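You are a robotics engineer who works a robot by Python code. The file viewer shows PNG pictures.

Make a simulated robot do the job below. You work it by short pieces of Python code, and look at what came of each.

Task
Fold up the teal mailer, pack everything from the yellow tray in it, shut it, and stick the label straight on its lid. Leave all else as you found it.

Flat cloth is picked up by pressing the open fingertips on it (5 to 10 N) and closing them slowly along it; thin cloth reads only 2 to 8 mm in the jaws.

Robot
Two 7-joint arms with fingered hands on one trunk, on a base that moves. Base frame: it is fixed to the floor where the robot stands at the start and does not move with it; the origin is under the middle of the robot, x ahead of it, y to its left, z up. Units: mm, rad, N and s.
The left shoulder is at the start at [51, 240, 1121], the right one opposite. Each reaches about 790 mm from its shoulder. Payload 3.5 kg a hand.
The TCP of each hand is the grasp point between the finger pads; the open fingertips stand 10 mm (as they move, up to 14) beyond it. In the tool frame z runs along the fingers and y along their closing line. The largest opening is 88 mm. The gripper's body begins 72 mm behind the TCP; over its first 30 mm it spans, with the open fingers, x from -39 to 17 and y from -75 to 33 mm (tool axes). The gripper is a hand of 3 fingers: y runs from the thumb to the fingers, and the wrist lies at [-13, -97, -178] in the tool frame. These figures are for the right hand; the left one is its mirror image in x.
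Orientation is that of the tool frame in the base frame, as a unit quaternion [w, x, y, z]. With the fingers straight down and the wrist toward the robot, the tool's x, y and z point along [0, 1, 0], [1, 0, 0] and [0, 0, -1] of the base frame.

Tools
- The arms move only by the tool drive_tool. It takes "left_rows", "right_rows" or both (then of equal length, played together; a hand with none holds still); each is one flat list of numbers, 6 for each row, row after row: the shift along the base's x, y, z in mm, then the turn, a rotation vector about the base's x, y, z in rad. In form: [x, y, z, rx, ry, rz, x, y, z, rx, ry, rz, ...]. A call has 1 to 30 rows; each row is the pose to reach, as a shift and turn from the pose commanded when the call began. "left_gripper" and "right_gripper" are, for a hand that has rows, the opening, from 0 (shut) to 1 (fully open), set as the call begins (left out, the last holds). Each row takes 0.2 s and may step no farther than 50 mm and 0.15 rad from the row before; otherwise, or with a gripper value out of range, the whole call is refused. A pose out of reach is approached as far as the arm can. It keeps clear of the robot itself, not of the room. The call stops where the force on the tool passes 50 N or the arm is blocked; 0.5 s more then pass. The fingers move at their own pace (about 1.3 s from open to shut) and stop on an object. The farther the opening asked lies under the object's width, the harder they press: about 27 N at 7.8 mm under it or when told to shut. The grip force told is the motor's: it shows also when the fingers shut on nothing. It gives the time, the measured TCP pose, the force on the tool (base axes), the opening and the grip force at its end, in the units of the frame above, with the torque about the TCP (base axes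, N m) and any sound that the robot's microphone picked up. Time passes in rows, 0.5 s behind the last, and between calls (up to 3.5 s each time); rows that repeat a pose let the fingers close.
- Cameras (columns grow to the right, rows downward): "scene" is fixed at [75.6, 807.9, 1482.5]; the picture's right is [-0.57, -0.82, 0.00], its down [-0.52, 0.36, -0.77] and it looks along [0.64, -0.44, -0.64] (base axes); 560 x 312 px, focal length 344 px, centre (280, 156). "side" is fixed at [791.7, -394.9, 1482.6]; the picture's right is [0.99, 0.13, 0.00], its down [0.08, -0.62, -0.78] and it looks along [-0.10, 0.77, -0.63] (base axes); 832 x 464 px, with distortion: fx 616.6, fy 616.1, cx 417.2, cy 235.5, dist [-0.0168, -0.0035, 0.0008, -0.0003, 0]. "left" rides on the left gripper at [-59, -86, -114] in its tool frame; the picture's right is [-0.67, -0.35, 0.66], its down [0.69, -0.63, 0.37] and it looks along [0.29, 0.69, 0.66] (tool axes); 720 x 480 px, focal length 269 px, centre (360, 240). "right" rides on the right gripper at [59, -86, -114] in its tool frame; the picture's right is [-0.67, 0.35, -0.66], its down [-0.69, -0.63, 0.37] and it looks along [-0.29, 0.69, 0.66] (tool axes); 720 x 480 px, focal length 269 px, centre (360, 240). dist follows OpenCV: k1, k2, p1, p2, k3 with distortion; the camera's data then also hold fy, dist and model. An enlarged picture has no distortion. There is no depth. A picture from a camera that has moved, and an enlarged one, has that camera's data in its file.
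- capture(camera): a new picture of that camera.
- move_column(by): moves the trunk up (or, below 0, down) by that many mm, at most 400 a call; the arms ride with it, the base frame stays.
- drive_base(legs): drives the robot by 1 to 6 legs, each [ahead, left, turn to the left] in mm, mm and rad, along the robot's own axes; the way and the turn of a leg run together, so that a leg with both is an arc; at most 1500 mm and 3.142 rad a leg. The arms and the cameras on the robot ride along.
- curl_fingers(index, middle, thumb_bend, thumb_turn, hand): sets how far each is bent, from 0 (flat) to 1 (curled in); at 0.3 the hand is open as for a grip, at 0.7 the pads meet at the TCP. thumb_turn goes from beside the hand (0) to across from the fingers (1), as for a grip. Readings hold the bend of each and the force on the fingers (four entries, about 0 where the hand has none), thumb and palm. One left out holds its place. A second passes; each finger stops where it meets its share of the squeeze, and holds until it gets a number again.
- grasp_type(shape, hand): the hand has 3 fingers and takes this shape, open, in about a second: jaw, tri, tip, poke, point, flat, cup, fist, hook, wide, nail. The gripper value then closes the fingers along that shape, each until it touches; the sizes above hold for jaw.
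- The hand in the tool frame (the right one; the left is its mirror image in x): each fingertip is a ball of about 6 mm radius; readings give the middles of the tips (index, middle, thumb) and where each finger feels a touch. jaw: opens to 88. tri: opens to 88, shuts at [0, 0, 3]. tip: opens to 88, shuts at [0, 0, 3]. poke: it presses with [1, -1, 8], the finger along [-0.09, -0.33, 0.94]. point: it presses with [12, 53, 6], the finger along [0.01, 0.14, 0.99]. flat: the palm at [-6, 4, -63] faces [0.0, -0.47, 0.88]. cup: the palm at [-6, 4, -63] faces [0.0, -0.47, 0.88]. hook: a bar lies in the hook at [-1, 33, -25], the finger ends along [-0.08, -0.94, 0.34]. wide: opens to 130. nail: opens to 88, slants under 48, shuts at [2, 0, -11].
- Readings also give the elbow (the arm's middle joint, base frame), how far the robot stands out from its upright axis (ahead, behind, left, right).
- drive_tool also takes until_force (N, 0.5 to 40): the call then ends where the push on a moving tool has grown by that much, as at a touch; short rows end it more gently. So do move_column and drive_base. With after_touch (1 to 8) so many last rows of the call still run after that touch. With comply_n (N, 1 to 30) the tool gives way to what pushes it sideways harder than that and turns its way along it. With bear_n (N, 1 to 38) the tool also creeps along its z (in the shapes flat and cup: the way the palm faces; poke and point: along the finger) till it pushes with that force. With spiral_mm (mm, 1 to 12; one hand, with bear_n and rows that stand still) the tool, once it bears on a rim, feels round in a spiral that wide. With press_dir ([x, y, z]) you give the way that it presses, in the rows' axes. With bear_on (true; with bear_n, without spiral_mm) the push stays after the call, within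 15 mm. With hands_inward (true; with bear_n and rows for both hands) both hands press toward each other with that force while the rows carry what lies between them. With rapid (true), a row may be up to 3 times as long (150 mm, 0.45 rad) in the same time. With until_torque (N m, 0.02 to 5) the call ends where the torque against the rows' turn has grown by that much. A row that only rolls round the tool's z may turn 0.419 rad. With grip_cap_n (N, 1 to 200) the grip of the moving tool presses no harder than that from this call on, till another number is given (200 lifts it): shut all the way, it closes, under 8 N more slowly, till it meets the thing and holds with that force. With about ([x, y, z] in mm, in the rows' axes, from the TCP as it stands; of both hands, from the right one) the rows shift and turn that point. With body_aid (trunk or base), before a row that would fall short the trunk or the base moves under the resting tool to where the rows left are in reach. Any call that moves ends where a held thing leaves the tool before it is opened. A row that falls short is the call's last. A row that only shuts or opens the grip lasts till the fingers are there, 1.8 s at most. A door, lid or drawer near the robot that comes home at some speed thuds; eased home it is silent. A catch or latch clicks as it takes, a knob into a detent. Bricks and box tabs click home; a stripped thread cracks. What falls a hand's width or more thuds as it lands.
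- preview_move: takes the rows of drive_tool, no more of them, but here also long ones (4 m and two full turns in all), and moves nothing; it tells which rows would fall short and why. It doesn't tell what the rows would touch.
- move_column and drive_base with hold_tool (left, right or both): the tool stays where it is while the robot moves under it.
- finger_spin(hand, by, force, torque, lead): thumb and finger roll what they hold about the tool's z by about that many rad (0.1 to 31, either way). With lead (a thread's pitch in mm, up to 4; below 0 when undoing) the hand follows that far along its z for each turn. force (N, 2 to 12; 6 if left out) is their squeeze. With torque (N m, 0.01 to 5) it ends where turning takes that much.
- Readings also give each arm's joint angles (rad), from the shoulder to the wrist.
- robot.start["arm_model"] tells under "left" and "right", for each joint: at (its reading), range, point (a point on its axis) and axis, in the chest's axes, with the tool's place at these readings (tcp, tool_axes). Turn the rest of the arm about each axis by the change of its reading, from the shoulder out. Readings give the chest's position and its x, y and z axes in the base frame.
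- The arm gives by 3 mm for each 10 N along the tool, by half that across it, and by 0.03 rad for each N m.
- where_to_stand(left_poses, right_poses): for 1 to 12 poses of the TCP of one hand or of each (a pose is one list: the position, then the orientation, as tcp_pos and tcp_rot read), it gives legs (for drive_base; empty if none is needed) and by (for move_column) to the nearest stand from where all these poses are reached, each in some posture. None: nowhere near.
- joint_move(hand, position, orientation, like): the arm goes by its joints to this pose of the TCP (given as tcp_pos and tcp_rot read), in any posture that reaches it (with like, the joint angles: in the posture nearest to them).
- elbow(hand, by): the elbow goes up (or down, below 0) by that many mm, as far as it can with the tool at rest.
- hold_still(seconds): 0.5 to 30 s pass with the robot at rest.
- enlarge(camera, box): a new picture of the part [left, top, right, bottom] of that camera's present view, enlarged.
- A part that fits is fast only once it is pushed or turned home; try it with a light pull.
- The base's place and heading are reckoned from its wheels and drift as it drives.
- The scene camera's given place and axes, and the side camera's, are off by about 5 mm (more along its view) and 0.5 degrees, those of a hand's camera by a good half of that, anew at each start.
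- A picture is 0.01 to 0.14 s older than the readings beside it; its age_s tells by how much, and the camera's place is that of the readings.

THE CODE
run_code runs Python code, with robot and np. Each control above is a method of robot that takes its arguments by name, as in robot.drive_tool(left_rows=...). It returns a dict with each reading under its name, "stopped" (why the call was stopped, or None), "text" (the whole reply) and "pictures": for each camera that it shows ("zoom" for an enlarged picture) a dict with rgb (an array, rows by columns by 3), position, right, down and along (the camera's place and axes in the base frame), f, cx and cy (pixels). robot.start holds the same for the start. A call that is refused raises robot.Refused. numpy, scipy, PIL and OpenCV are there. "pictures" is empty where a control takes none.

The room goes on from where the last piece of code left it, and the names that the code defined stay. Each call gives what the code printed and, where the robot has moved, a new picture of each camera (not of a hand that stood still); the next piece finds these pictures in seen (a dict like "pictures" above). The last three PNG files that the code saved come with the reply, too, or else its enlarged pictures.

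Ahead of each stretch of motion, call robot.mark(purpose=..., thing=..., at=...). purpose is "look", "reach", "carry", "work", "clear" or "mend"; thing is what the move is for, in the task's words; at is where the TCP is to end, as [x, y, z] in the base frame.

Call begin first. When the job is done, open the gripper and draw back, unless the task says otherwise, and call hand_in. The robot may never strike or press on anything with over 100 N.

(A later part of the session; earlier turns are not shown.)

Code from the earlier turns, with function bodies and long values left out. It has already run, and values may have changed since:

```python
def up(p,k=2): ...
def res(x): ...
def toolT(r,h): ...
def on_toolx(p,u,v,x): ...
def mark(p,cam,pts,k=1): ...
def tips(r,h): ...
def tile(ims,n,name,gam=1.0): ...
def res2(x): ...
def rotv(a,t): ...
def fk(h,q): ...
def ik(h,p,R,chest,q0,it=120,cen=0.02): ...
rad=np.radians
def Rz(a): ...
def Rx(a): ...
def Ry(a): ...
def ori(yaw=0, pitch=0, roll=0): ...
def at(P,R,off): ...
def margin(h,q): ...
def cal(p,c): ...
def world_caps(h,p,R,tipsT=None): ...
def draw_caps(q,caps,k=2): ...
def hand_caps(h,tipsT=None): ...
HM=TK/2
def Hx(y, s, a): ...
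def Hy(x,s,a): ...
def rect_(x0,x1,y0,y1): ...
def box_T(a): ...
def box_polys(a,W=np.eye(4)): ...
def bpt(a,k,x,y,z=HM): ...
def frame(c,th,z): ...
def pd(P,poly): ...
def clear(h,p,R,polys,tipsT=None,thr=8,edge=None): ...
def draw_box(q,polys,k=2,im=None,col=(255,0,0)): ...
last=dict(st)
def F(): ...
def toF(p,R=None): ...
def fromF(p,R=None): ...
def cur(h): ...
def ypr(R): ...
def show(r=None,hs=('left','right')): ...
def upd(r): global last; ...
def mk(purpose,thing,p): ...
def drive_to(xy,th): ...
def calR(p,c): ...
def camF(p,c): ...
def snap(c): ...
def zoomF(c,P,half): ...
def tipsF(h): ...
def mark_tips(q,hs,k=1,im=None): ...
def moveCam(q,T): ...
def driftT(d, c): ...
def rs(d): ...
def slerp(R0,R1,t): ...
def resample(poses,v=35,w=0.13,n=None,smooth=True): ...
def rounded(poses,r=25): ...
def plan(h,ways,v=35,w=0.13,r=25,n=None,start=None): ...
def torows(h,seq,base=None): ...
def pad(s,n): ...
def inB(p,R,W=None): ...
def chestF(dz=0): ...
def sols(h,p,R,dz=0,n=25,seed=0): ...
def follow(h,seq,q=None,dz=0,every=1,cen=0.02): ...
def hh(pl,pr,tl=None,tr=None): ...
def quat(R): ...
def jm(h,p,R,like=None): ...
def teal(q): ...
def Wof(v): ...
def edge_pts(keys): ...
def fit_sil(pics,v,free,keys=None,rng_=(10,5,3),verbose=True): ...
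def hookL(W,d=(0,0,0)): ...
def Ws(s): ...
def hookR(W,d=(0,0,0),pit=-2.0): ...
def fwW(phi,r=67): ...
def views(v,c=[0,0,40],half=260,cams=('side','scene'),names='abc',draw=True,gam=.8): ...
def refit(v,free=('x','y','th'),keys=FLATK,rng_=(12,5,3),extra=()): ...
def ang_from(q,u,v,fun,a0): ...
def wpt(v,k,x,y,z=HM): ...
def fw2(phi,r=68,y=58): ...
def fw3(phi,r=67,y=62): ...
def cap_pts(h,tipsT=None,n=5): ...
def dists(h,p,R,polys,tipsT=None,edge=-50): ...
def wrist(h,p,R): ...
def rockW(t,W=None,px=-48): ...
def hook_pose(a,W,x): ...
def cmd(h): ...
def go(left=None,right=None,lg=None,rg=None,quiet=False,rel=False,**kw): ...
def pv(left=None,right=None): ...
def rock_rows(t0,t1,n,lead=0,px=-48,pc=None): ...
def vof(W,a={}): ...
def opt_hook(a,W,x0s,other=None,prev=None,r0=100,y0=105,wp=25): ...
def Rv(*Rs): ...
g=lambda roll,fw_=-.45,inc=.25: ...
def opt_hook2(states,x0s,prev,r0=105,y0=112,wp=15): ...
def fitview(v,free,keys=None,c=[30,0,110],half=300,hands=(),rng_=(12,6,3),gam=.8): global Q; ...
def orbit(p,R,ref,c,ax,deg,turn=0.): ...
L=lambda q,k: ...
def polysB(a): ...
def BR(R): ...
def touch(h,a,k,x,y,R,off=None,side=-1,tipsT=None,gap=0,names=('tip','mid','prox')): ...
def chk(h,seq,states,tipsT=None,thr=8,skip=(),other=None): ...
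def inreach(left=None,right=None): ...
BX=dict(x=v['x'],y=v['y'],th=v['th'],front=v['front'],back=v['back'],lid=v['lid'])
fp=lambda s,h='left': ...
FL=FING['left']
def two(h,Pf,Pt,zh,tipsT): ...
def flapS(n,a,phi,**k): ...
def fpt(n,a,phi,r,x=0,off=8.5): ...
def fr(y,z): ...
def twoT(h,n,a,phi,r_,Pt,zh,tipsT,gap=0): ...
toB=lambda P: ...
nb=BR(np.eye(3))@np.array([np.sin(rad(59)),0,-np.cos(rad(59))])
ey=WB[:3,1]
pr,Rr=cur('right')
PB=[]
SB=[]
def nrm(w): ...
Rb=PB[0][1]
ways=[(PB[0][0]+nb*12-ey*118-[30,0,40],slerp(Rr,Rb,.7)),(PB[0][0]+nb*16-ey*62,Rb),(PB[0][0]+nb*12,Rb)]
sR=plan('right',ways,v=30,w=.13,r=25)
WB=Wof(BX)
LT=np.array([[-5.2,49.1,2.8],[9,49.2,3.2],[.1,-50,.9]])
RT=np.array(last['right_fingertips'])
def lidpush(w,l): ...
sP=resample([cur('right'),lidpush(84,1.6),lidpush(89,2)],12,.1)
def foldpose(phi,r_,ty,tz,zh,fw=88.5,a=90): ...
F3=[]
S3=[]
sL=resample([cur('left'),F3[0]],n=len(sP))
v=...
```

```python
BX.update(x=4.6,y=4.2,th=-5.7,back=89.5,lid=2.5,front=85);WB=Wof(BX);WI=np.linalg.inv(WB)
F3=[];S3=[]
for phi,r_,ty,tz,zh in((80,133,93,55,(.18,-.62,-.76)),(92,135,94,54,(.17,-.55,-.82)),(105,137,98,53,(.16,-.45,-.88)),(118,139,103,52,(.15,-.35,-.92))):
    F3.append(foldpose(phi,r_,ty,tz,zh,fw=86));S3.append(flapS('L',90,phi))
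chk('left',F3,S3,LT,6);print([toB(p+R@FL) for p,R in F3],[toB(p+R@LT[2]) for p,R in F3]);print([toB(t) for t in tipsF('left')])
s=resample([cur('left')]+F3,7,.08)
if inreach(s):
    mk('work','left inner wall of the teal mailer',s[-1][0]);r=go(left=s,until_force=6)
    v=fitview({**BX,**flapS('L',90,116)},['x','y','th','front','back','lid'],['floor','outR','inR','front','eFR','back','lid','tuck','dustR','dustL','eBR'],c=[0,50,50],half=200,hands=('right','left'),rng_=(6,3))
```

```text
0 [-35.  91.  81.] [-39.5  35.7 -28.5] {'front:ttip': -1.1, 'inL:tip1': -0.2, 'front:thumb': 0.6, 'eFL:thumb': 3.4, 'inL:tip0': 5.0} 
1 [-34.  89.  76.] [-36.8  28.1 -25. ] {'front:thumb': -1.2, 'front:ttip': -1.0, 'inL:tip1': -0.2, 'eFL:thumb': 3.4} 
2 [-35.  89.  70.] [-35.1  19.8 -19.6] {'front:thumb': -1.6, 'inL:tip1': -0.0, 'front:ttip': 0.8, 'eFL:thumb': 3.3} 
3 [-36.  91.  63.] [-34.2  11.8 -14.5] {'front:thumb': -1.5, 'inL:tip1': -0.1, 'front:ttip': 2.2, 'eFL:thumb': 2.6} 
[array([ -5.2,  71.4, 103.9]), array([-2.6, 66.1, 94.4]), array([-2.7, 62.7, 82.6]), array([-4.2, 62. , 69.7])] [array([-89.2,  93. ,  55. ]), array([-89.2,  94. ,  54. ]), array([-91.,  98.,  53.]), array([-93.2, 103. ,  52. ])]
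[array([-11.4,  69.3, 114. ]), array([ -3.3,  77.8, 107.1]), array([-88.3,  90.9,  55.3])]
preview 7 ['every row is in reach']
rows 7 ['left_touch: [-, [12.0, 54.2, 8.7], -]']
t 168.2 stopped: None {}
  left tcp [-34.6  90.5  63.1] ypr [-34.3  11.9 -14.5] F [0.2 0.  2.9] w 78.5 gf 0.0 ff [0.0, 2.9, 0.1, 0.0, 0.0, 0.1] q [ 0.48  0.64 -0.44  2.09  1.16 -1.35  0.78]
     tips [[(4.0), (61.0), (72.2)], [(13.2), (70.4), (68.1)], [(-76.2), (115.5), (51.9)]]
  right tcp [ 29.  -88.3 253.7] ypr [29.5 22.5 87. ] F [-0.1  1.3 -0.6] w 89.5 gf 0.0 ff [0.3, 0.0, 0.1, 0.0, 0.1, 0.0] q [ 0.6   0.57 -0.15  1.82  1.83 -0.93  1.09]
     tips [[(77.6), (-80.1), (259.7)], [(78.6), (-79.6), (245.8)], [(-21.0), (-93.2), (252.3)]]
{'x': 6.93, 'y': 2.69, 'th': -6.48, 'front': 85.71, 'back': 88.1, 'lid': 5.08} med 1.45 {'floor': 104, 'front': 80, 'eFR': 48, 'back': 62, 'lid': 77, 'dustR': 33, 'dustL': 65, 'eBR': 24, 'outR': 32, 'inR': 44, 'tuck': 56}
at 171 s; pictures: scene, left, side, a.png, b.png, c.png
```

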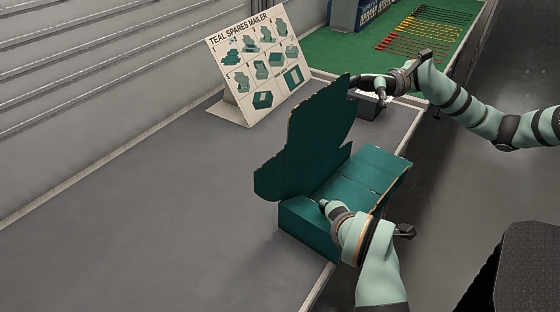

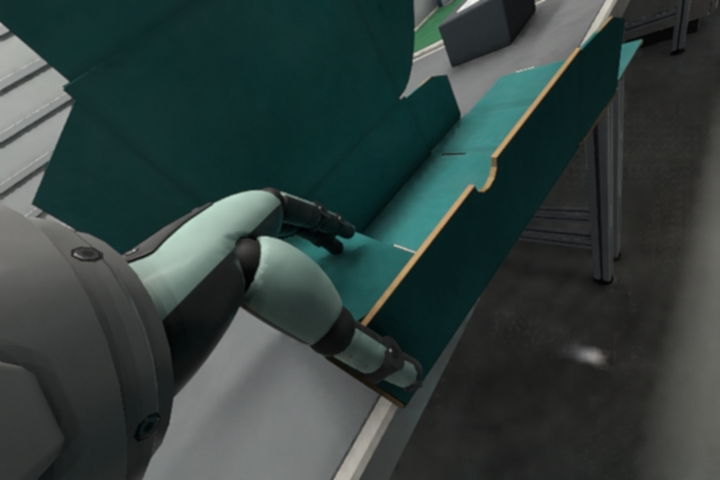

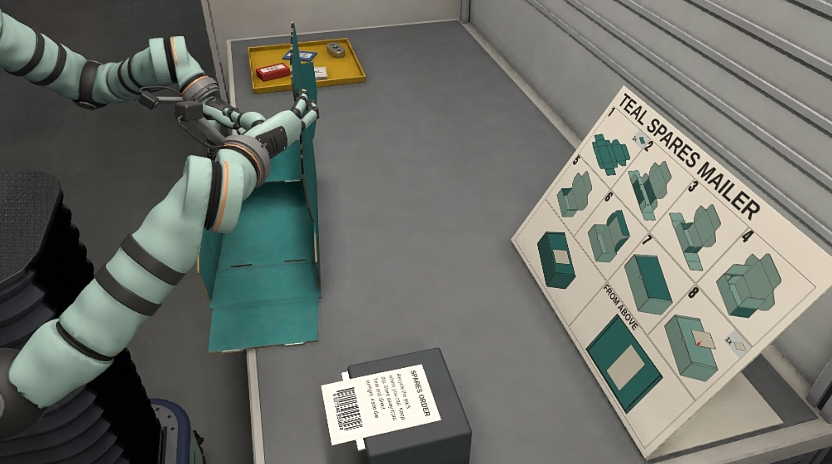

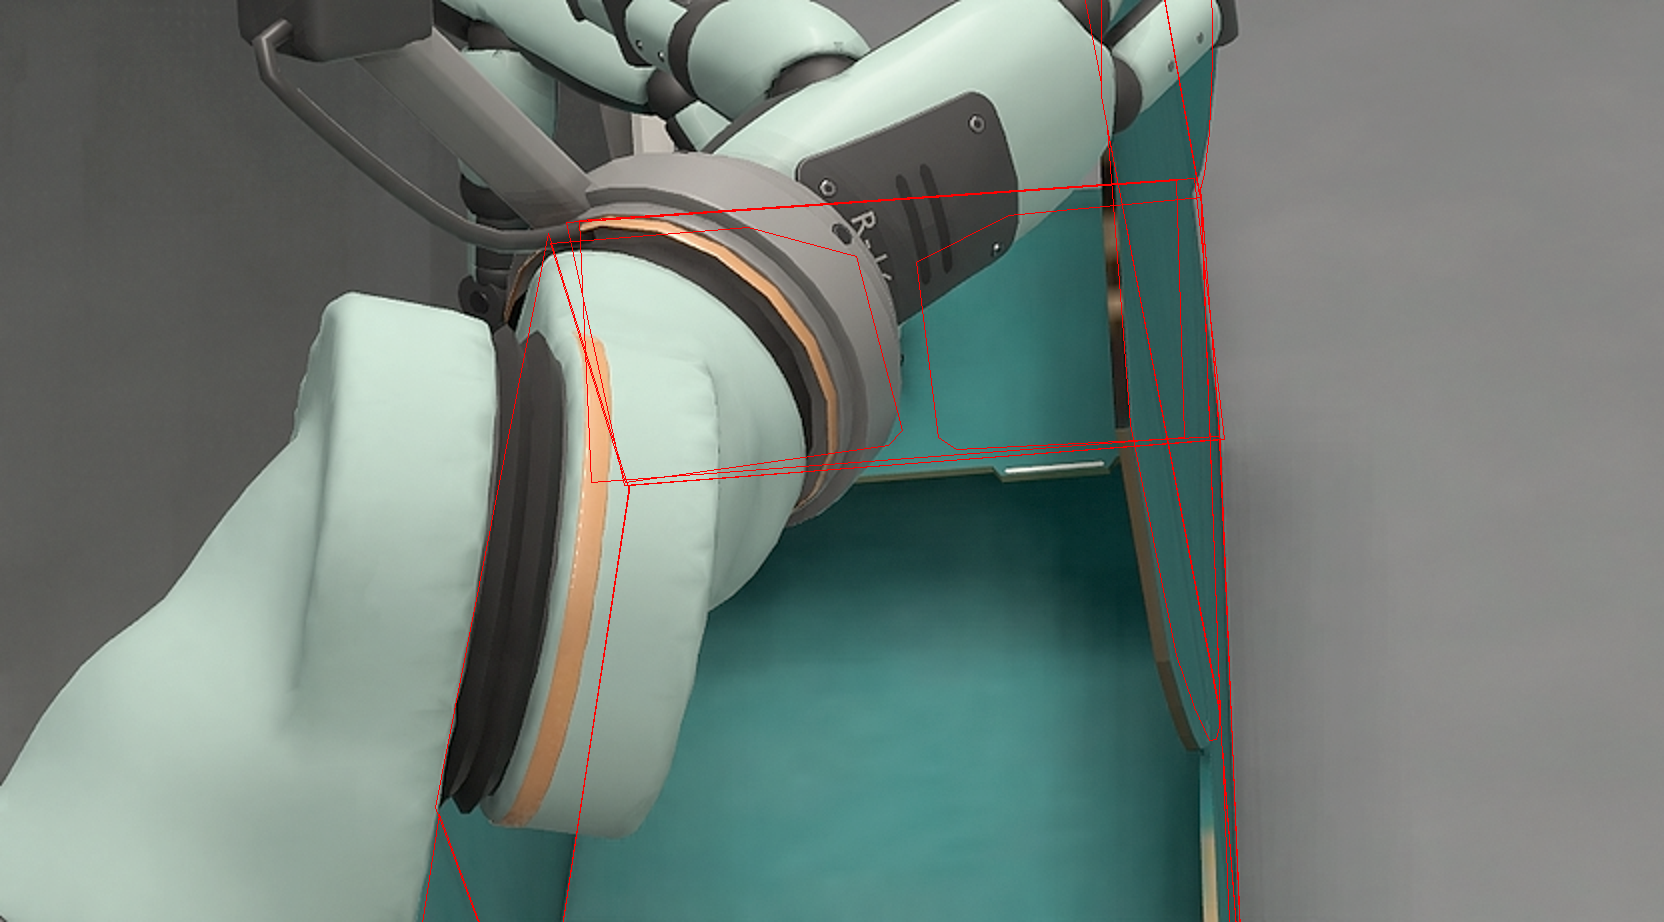

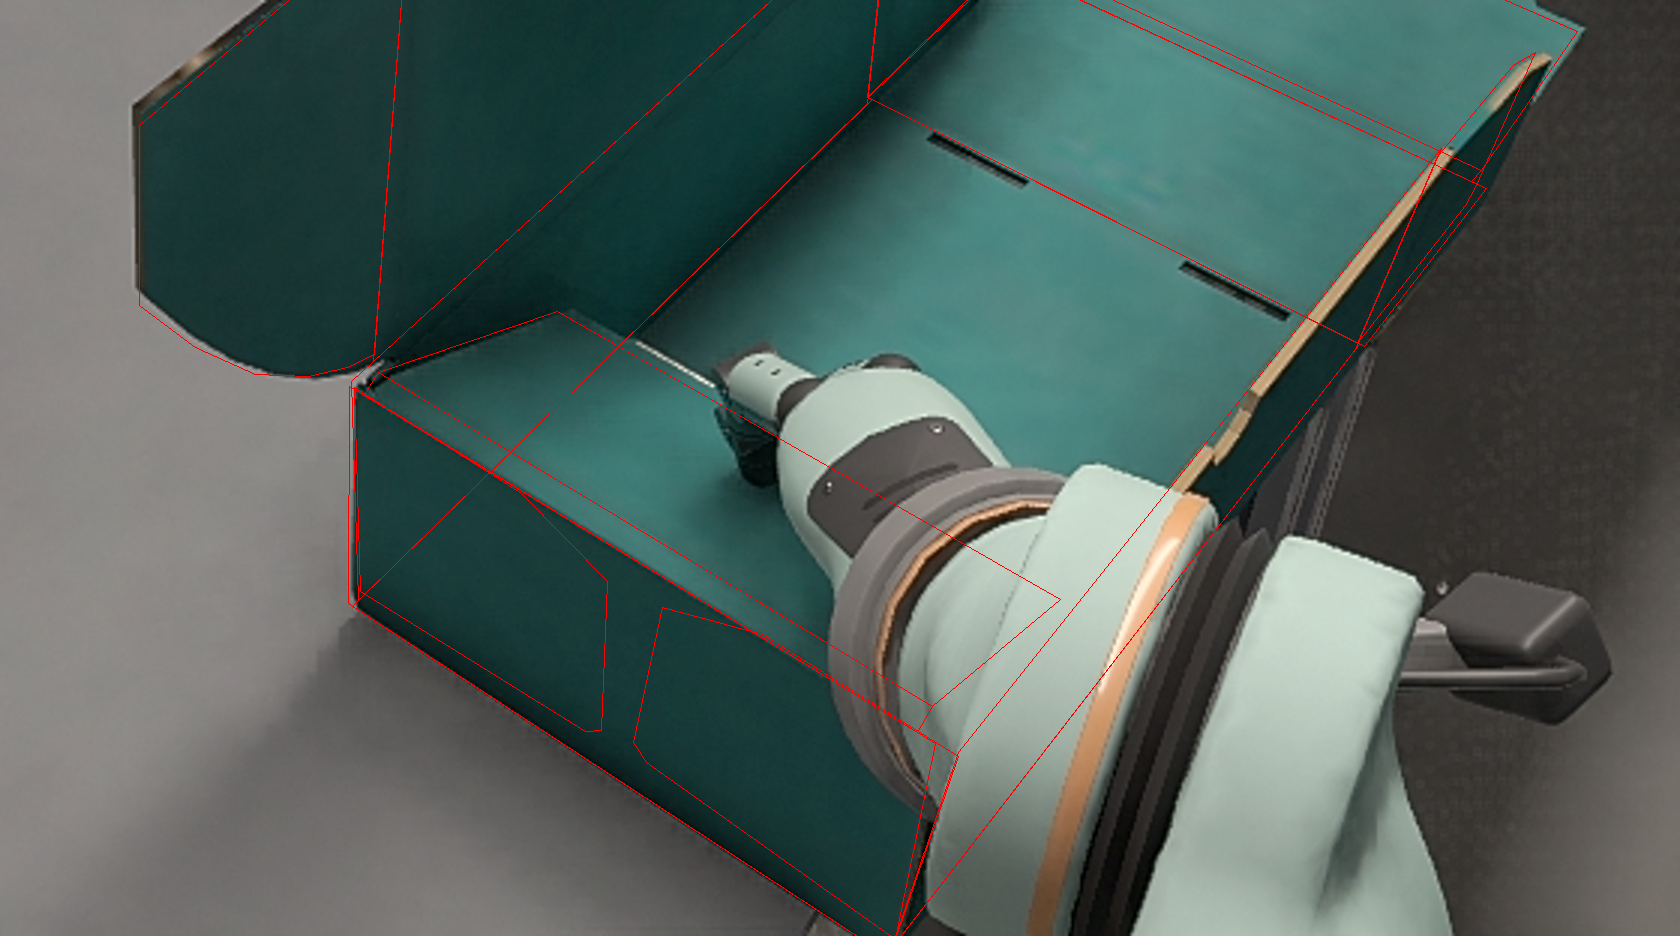

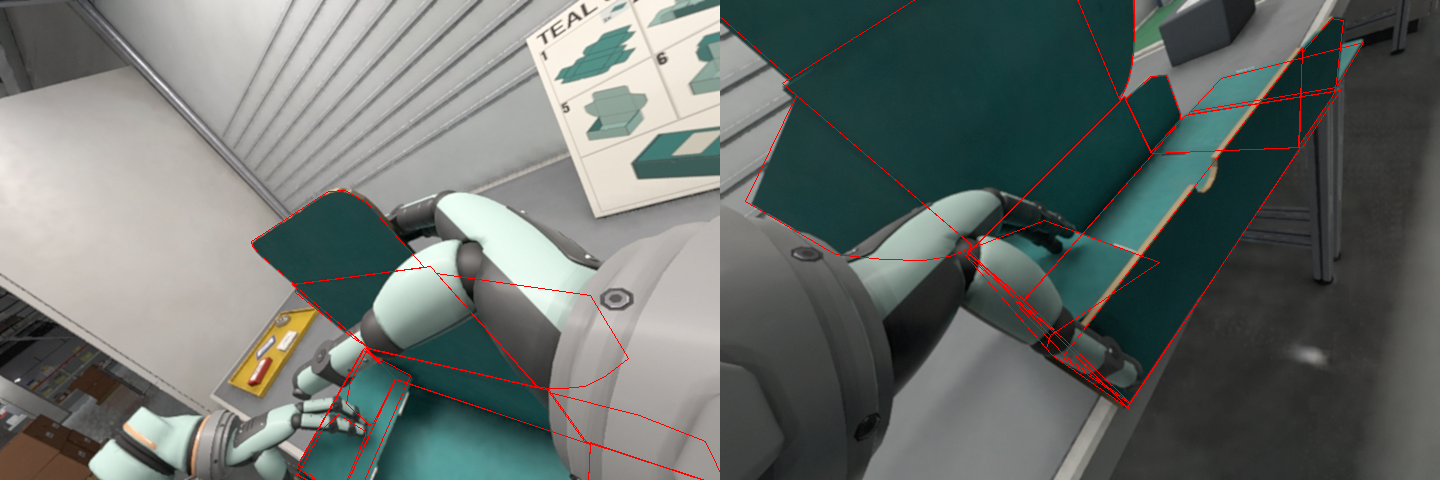

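```python
qs=zoomF('side',[20,-30,70],480);qc=zoomF('scene',[20,0,70],330)
v=fit_sil([qs,qc],{**v,**flapS('L',90,114)},['x','y','th','front','back','lid','outL','dustL'],None,(5,3))
BX.update({k:v[k] for k in('x','y','th','front','back','lid','dustL')});WB=Wof(BX);WI=np.linalg.inv(WB)
print([toB(t) for t in tipsF('left')],ypr(WB[:3,:3].T@cur('left')[1]))
P=box_polys(v,Wof(v));L=lambda q,k:draw_box(q,P,k,up(q,k).point(lambda a:int(255*(a/255)**.7)))
L(qs,2).save('a.png');L(qc,3).save('b.png')
pm=tipsF('left')[1];MID=np.array(last['left_fingertips'][1])
SW=[at(pm+d,BR(ori(*o)),MID) for o,d in(((-33,-10,-10),[0,0,-.3]),((-45,-19,-6),[0,0,-.5]),((-62,-14,-3),[0,0,-.8]),((-78,0,-1),[0,0,-1]),((-90,10,0),[0,0,-1.5]))]
s=resample(rounded([cur('left')]+SW,15),16,.11);chk('left',s,[flapS('L',90,115)]*len(s),LT,8)
inreach(s);q=follow('left',s,every=3)
```

```text
{'x': 5.41, 'y': 2.33, 'th': -6.7, 'front': 85.8, 'back': 88.5, 'lid': 4.14, 'outL': 92.19, 'dustL': -13.19} med 0.83 {'floor': 67, 'back': 51, 'lid': 48, 'tuck': 32, 'eBL': 36, 'dustL': 54, 'outL': 61, 'brL': 3, 'inL': 7, 'eFR': 37, 'eBR': 17, 'dustR': 17, 'outR': 23, 'inR': 90, 'front': 16, 'eFL': 16, 'brR': 2}
[array([-8.3, 58.1, 72.2]), array([-0.2, 68.5, 68.1]), array([-94.2, 102.9,  51.9])] [-27.6  11.9 -14.5]
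0 [-33.  92.  68.] [-35.5   6.3 -13.1] {'inL:tip1': -2.8, 'front:thumb': -0.7, 'front:ttip': 1.0, 'eFL:thumb': 2.3, 'eFL:ttip': 3.2} 
1 [-32.  94.  72.] [-36.9   0.7 -11.9] {'inL:tip1': -2.6, 'front:ttip': -1.4, 'front:thumb': 0.1, 'eFL:ttip': 0.5, 'eFL:thumb': 2.9} 
2 [-30.  96.  77.] [-38.6  -4.8 -10.7] {'front:ttip': -2.8, 'inL:tip1': -2.6, 'eFL:ttip': -1.6, 'outL:ttip': 2.2, 'brL:ttip': 4.8} 
3 [-28.  98.  81.] [-41.2  -9.8  -9.4] {'inL:tip1': -2.7, 'front:ttip': 1.1, 'outL:ttip': 1.6, 'eFL:ttip': 3.7, 'brL:ttip': 3.9} 
4 [-26. 100.  84.] [-45.  -13.9  -8. ] {'inL:tip1': -2.6, 'inL:tip0': 4.2, 'outL:ttip': 6.8, 'brL:ttip': 7.3, 'inL:ttip': 7.4} 
5 [-23. 103.  86.] [-49.9 -16.7  -6.6] {'inL:tip1': -2.7, 'inL:tip0': 3.5} 
6 [-19. 106.  87.] [-55.8 -17.3  -5.4] {'inL:tip1': -2.8, 'inL:tip0': 2.7} 
7 [-16. 109.  85.] [-61.8 -15.9  -4.4] {'inL:tip1': -3.0, 'inL:tip0': 1.8} 
8 [-12. 112.  83.] [-67.6 -13.5  -3.6] {'inL:tip1': -3.2, 'inL:tip0': 0.9} 
9 [ -9. 115.  80.] [-72.9 -10.1  -2.9] {'inL:tip1': -3.4, 'inL:tip0': 0.1} 
10 [ -5. 117.  76.] [-77.8  -6.1  -2.4] {'inL:tip1': -3.5, 'inL:tip0': -0.7} 
11 [ -2. 119.  72.] [-82.5  -2.   -1.7] {'inL:tip1': -3.7, 'inL:tip0': -1.6} 
12 [  2. 121.  68.] [-87.2   2.1  -1.1] {'inL:tip1': -4.0, 'inL:tip0': -2.5} 
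13 [  6. 121.  65.] [-92.    6.1  -0.6] {'inL:tip1': -4.3, 'inL:tip0': -3.4, 'inL:mid0': 6.6} 
14 [ 10. 122.  61.] [-96.7  10.    0. ] {'inL:tip1': -4.8, 'inL:tip0': -4.5, 'inL:mid0': 4.7} 
preview 15 ['every row is in reach']
   0 [ 0.61  0.72 -0.52  2.04  1.28 -1.39  0.83] m 0.47 err 0 elb [-273.  409.  134.]
   3 [ 1.01  0.87 -0.85  1.88  1.65 -1.46  0.84] m 0.64 err 0 elb [-204.  412.  231.]
   6 [ 1.21  0.87 -1.03  1.73  1.87 -1.52  0.55] m 0.79 err 0 elb [-177.  393.  273.]
   9 [ 1.11  0.87 -0.93  1.69  1.91 -1.46  0.11] m 0.82 err 0 elb [-190.  403.  251.]
   12 [ 0.92  0.78 -0.67  1.58  2.03 -1.53 -0.34] m 0.83 err 0 elb [-211.  400.  200.]
   14 [ 0.85  0.65 -0.48  1.41  2.16 -1.72 -0.57] m 0.7 err 0 elb [-214.  374.  168.]
at 176 s; pictures: scene, side, a.png, b.png
```

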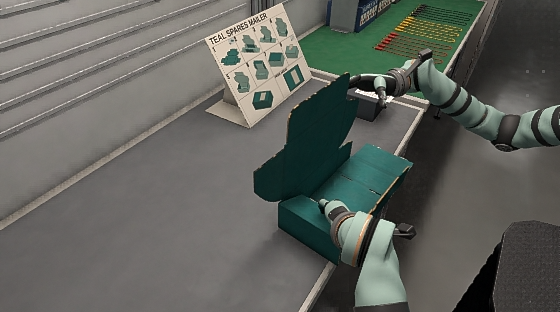

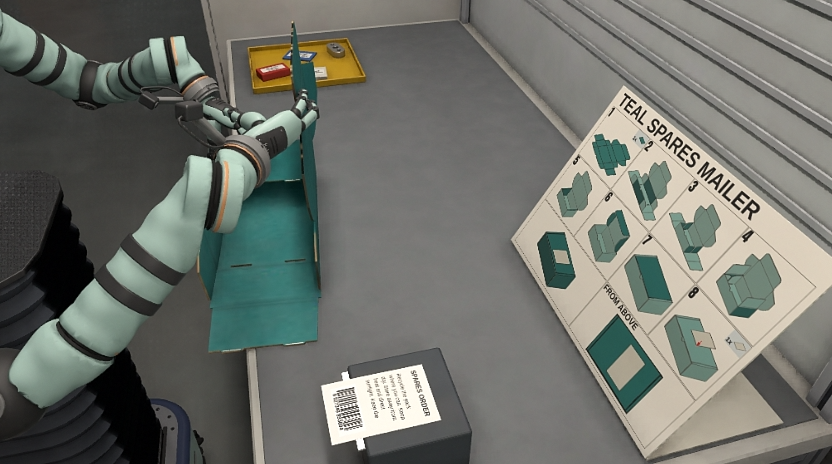

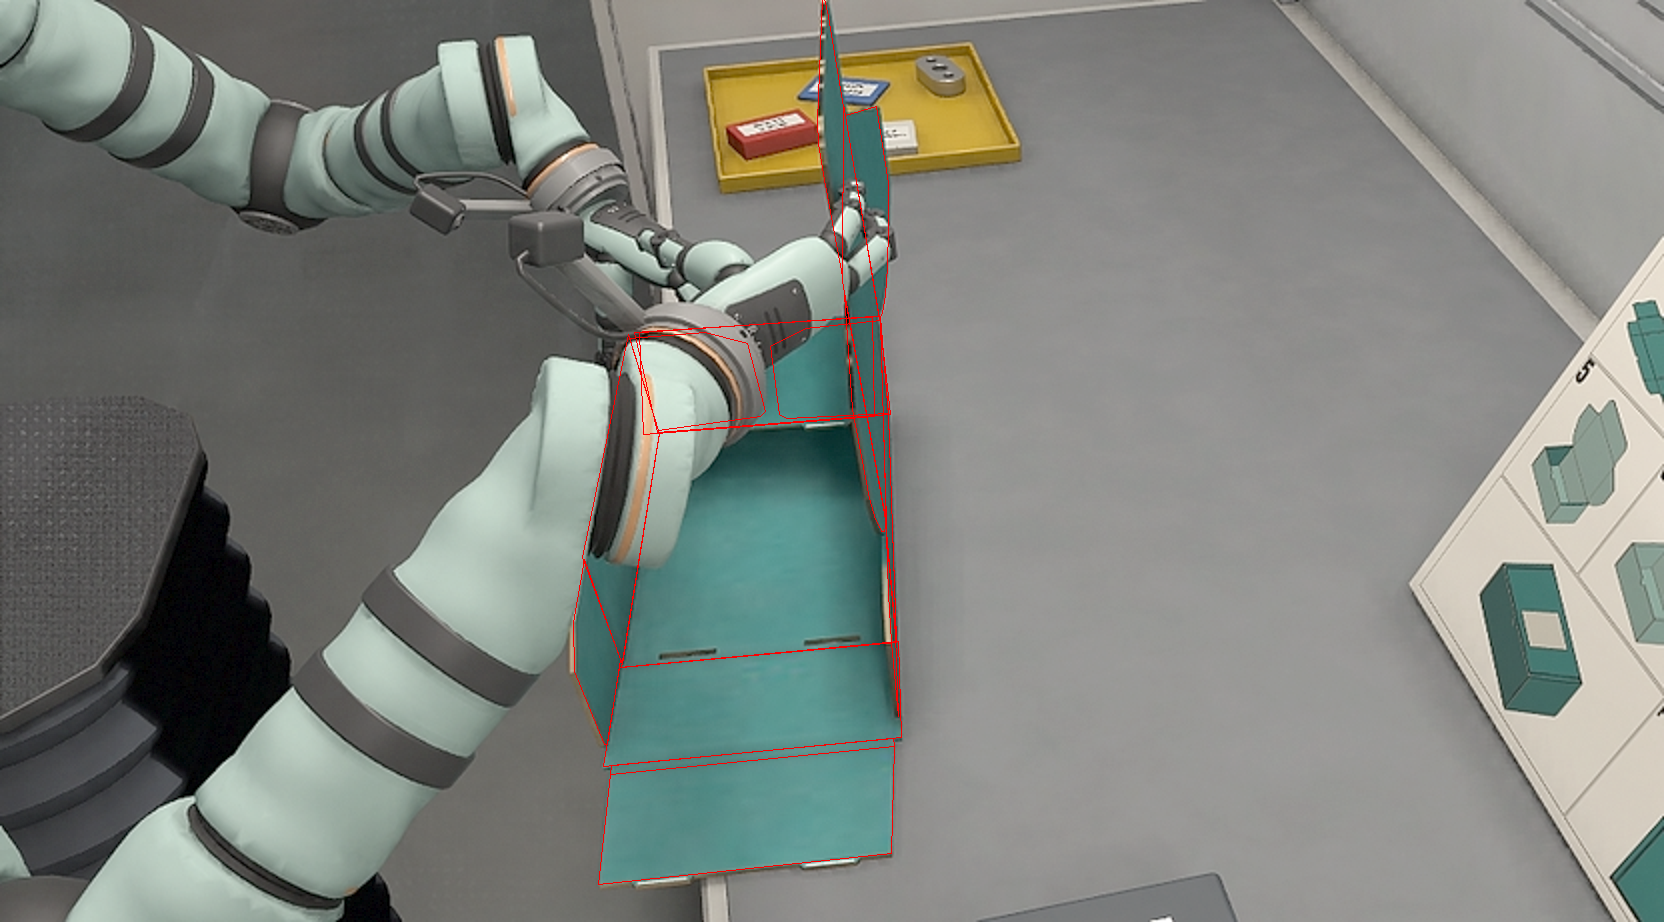

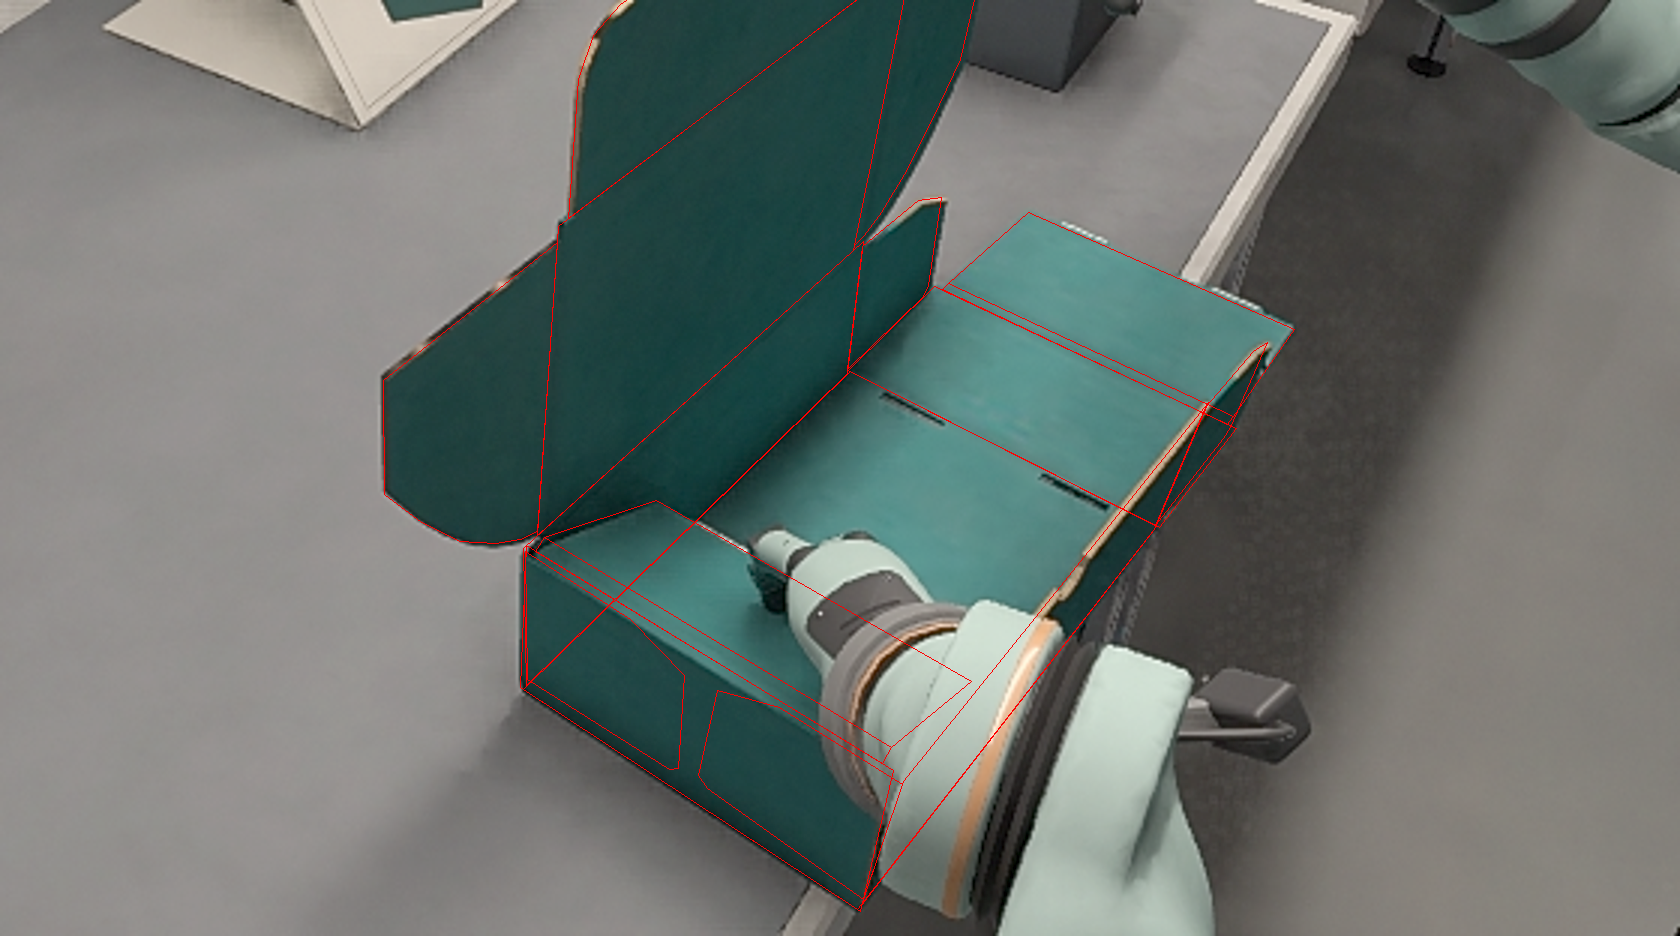

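```python
SW=[at(pm+d,BR(ori(*o)),MID) for o,d in(((-26,-4,-13),[-4,1,0]),((-33,-20,-9),[-5,1.5,0]),((-56,-19,-4),[-3,2,0]),((-77,-4,-1),[0,1,-.5]),((-90,8,0),[2,0,-1]))]
s=resample(rounded([cur('left')]+SW,8),16,.12);chk('left',s[:8],[flapS('L',91,115)]*len(s),np.array(last['left_fingertips']),6)
if inreach(s):
    mk('work','left inner wall of the teal mailer',s[-1][0]);r=go(left=s)
    v=fitview({**BX,**flapS('L',91,115)},['x','y','th','front','back','lid','outL'],None,c=[10,20,60],half=260,rng_=(5,3))
    q=snap('left');draw_box(q,box_polys(v,Wof(v)),2,up(q,2).point(lambda a:int(255*(a/255)**.6))).save('c.png')
```

```text
0 [-36.  92.  69.] [-33.6   5.3 -13.9] {'inL:tip1': -1.9, 'front:thumb': 2.0, 'front:ttip': 3.3, 'eFL:thumb': 6.0} 
1 [-36.  93.  74.] [-33.3  -1.3 -13.1] {'inL:tip1': -2.0, 'front:ttip': 4.2, 'front:thumb': 5.7} 
2 [-36.  94.  79.] [-34.4  -7.4 -11.9] {'inL:tip1': -2.1, 'front:ttip': 4.8} 
3 [-34.  96.  84.] [-36.6 -13.  -10.5] {'inL:tip1': -2.1} 
4 [-31.  98.  88.] [-40.4 -17.4  -9.1] {'inL:tip1': -2.1, 'inL:tip0': 5.8} 
5 [-28. 102.  89.] [-46.2 -19.2  -7.6] {'inL:tip1': -2.1, 'inL:tip0': 5.2} 
6 [-24. 105.  89.] [-52.7 -19.2  -6.2] {'inL:tip1': -2.1, 'inL:tip0': 4.4} 
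7 [-20. 109.  88.] [-59.1 -18.4  -5. ] {'inL:tip1': -2.3, 'inL:tip0': 3.4} 
preview 15 ['every row is in reach']
rows 15 ['left_touch: [-, [8.6, 48.1, 6.9], -]']
t 183.1 stopped: None {}
  left tcp [ 13.9 121.7  63.2] ypr [-96.8   8.1  -0.1] F [-0.5 -0.9  1.5] w 79.9 gf 0.0 ff [0.2, 1.3, 0.0, 0.0, 0.0, 0.0] q [ 0.83  0.55 -0.35  1.42  2.09 -1.9  -0.45]
     tips [[(3.2), (72.8), (67.5)], [(16.5), (69.9), (67.2)], [(19.8), (170.5), (55.0)]]
  right tcp [ 29.3 -88.4 253.9] ypr [29.7 22.7 86.9] F [0.4 0.4 0. ] w 89.5 gf 0.1 ff [0.2, 0.1, 0.0, 0.1, 0.0, 0.0] q [ 0.6   0.57 -0.15  1.82  1.83 -0.92  1.09]
     tips [[(77.8), (-80.2), (259.9)], [(78.9), (-79.7), (246.0)], [(-20.7), (-93.3), (252.5)]]
{'x': 5.19, 'y': 7.07, 'th': -7.51, 'front': 87.59, 'back': 87.33, 'lid': 5.0, 'outL': 102.15} med 0.85 {'floor': 69, 'front': 44, 'back': 42, 'lid': 48, 'eBL': 12, 'dustL': 24, 'outL': 19, 'eFR': 29, 'eBR': 14, 'dustR': 9, 'tuck': 3, 'eFL': 6, 'inL': 7, 'outR': 14, 'brR': 1, 'inR': 41}
at 186 s; pictures: scene, left, side, a.png, b.png, c.png
```

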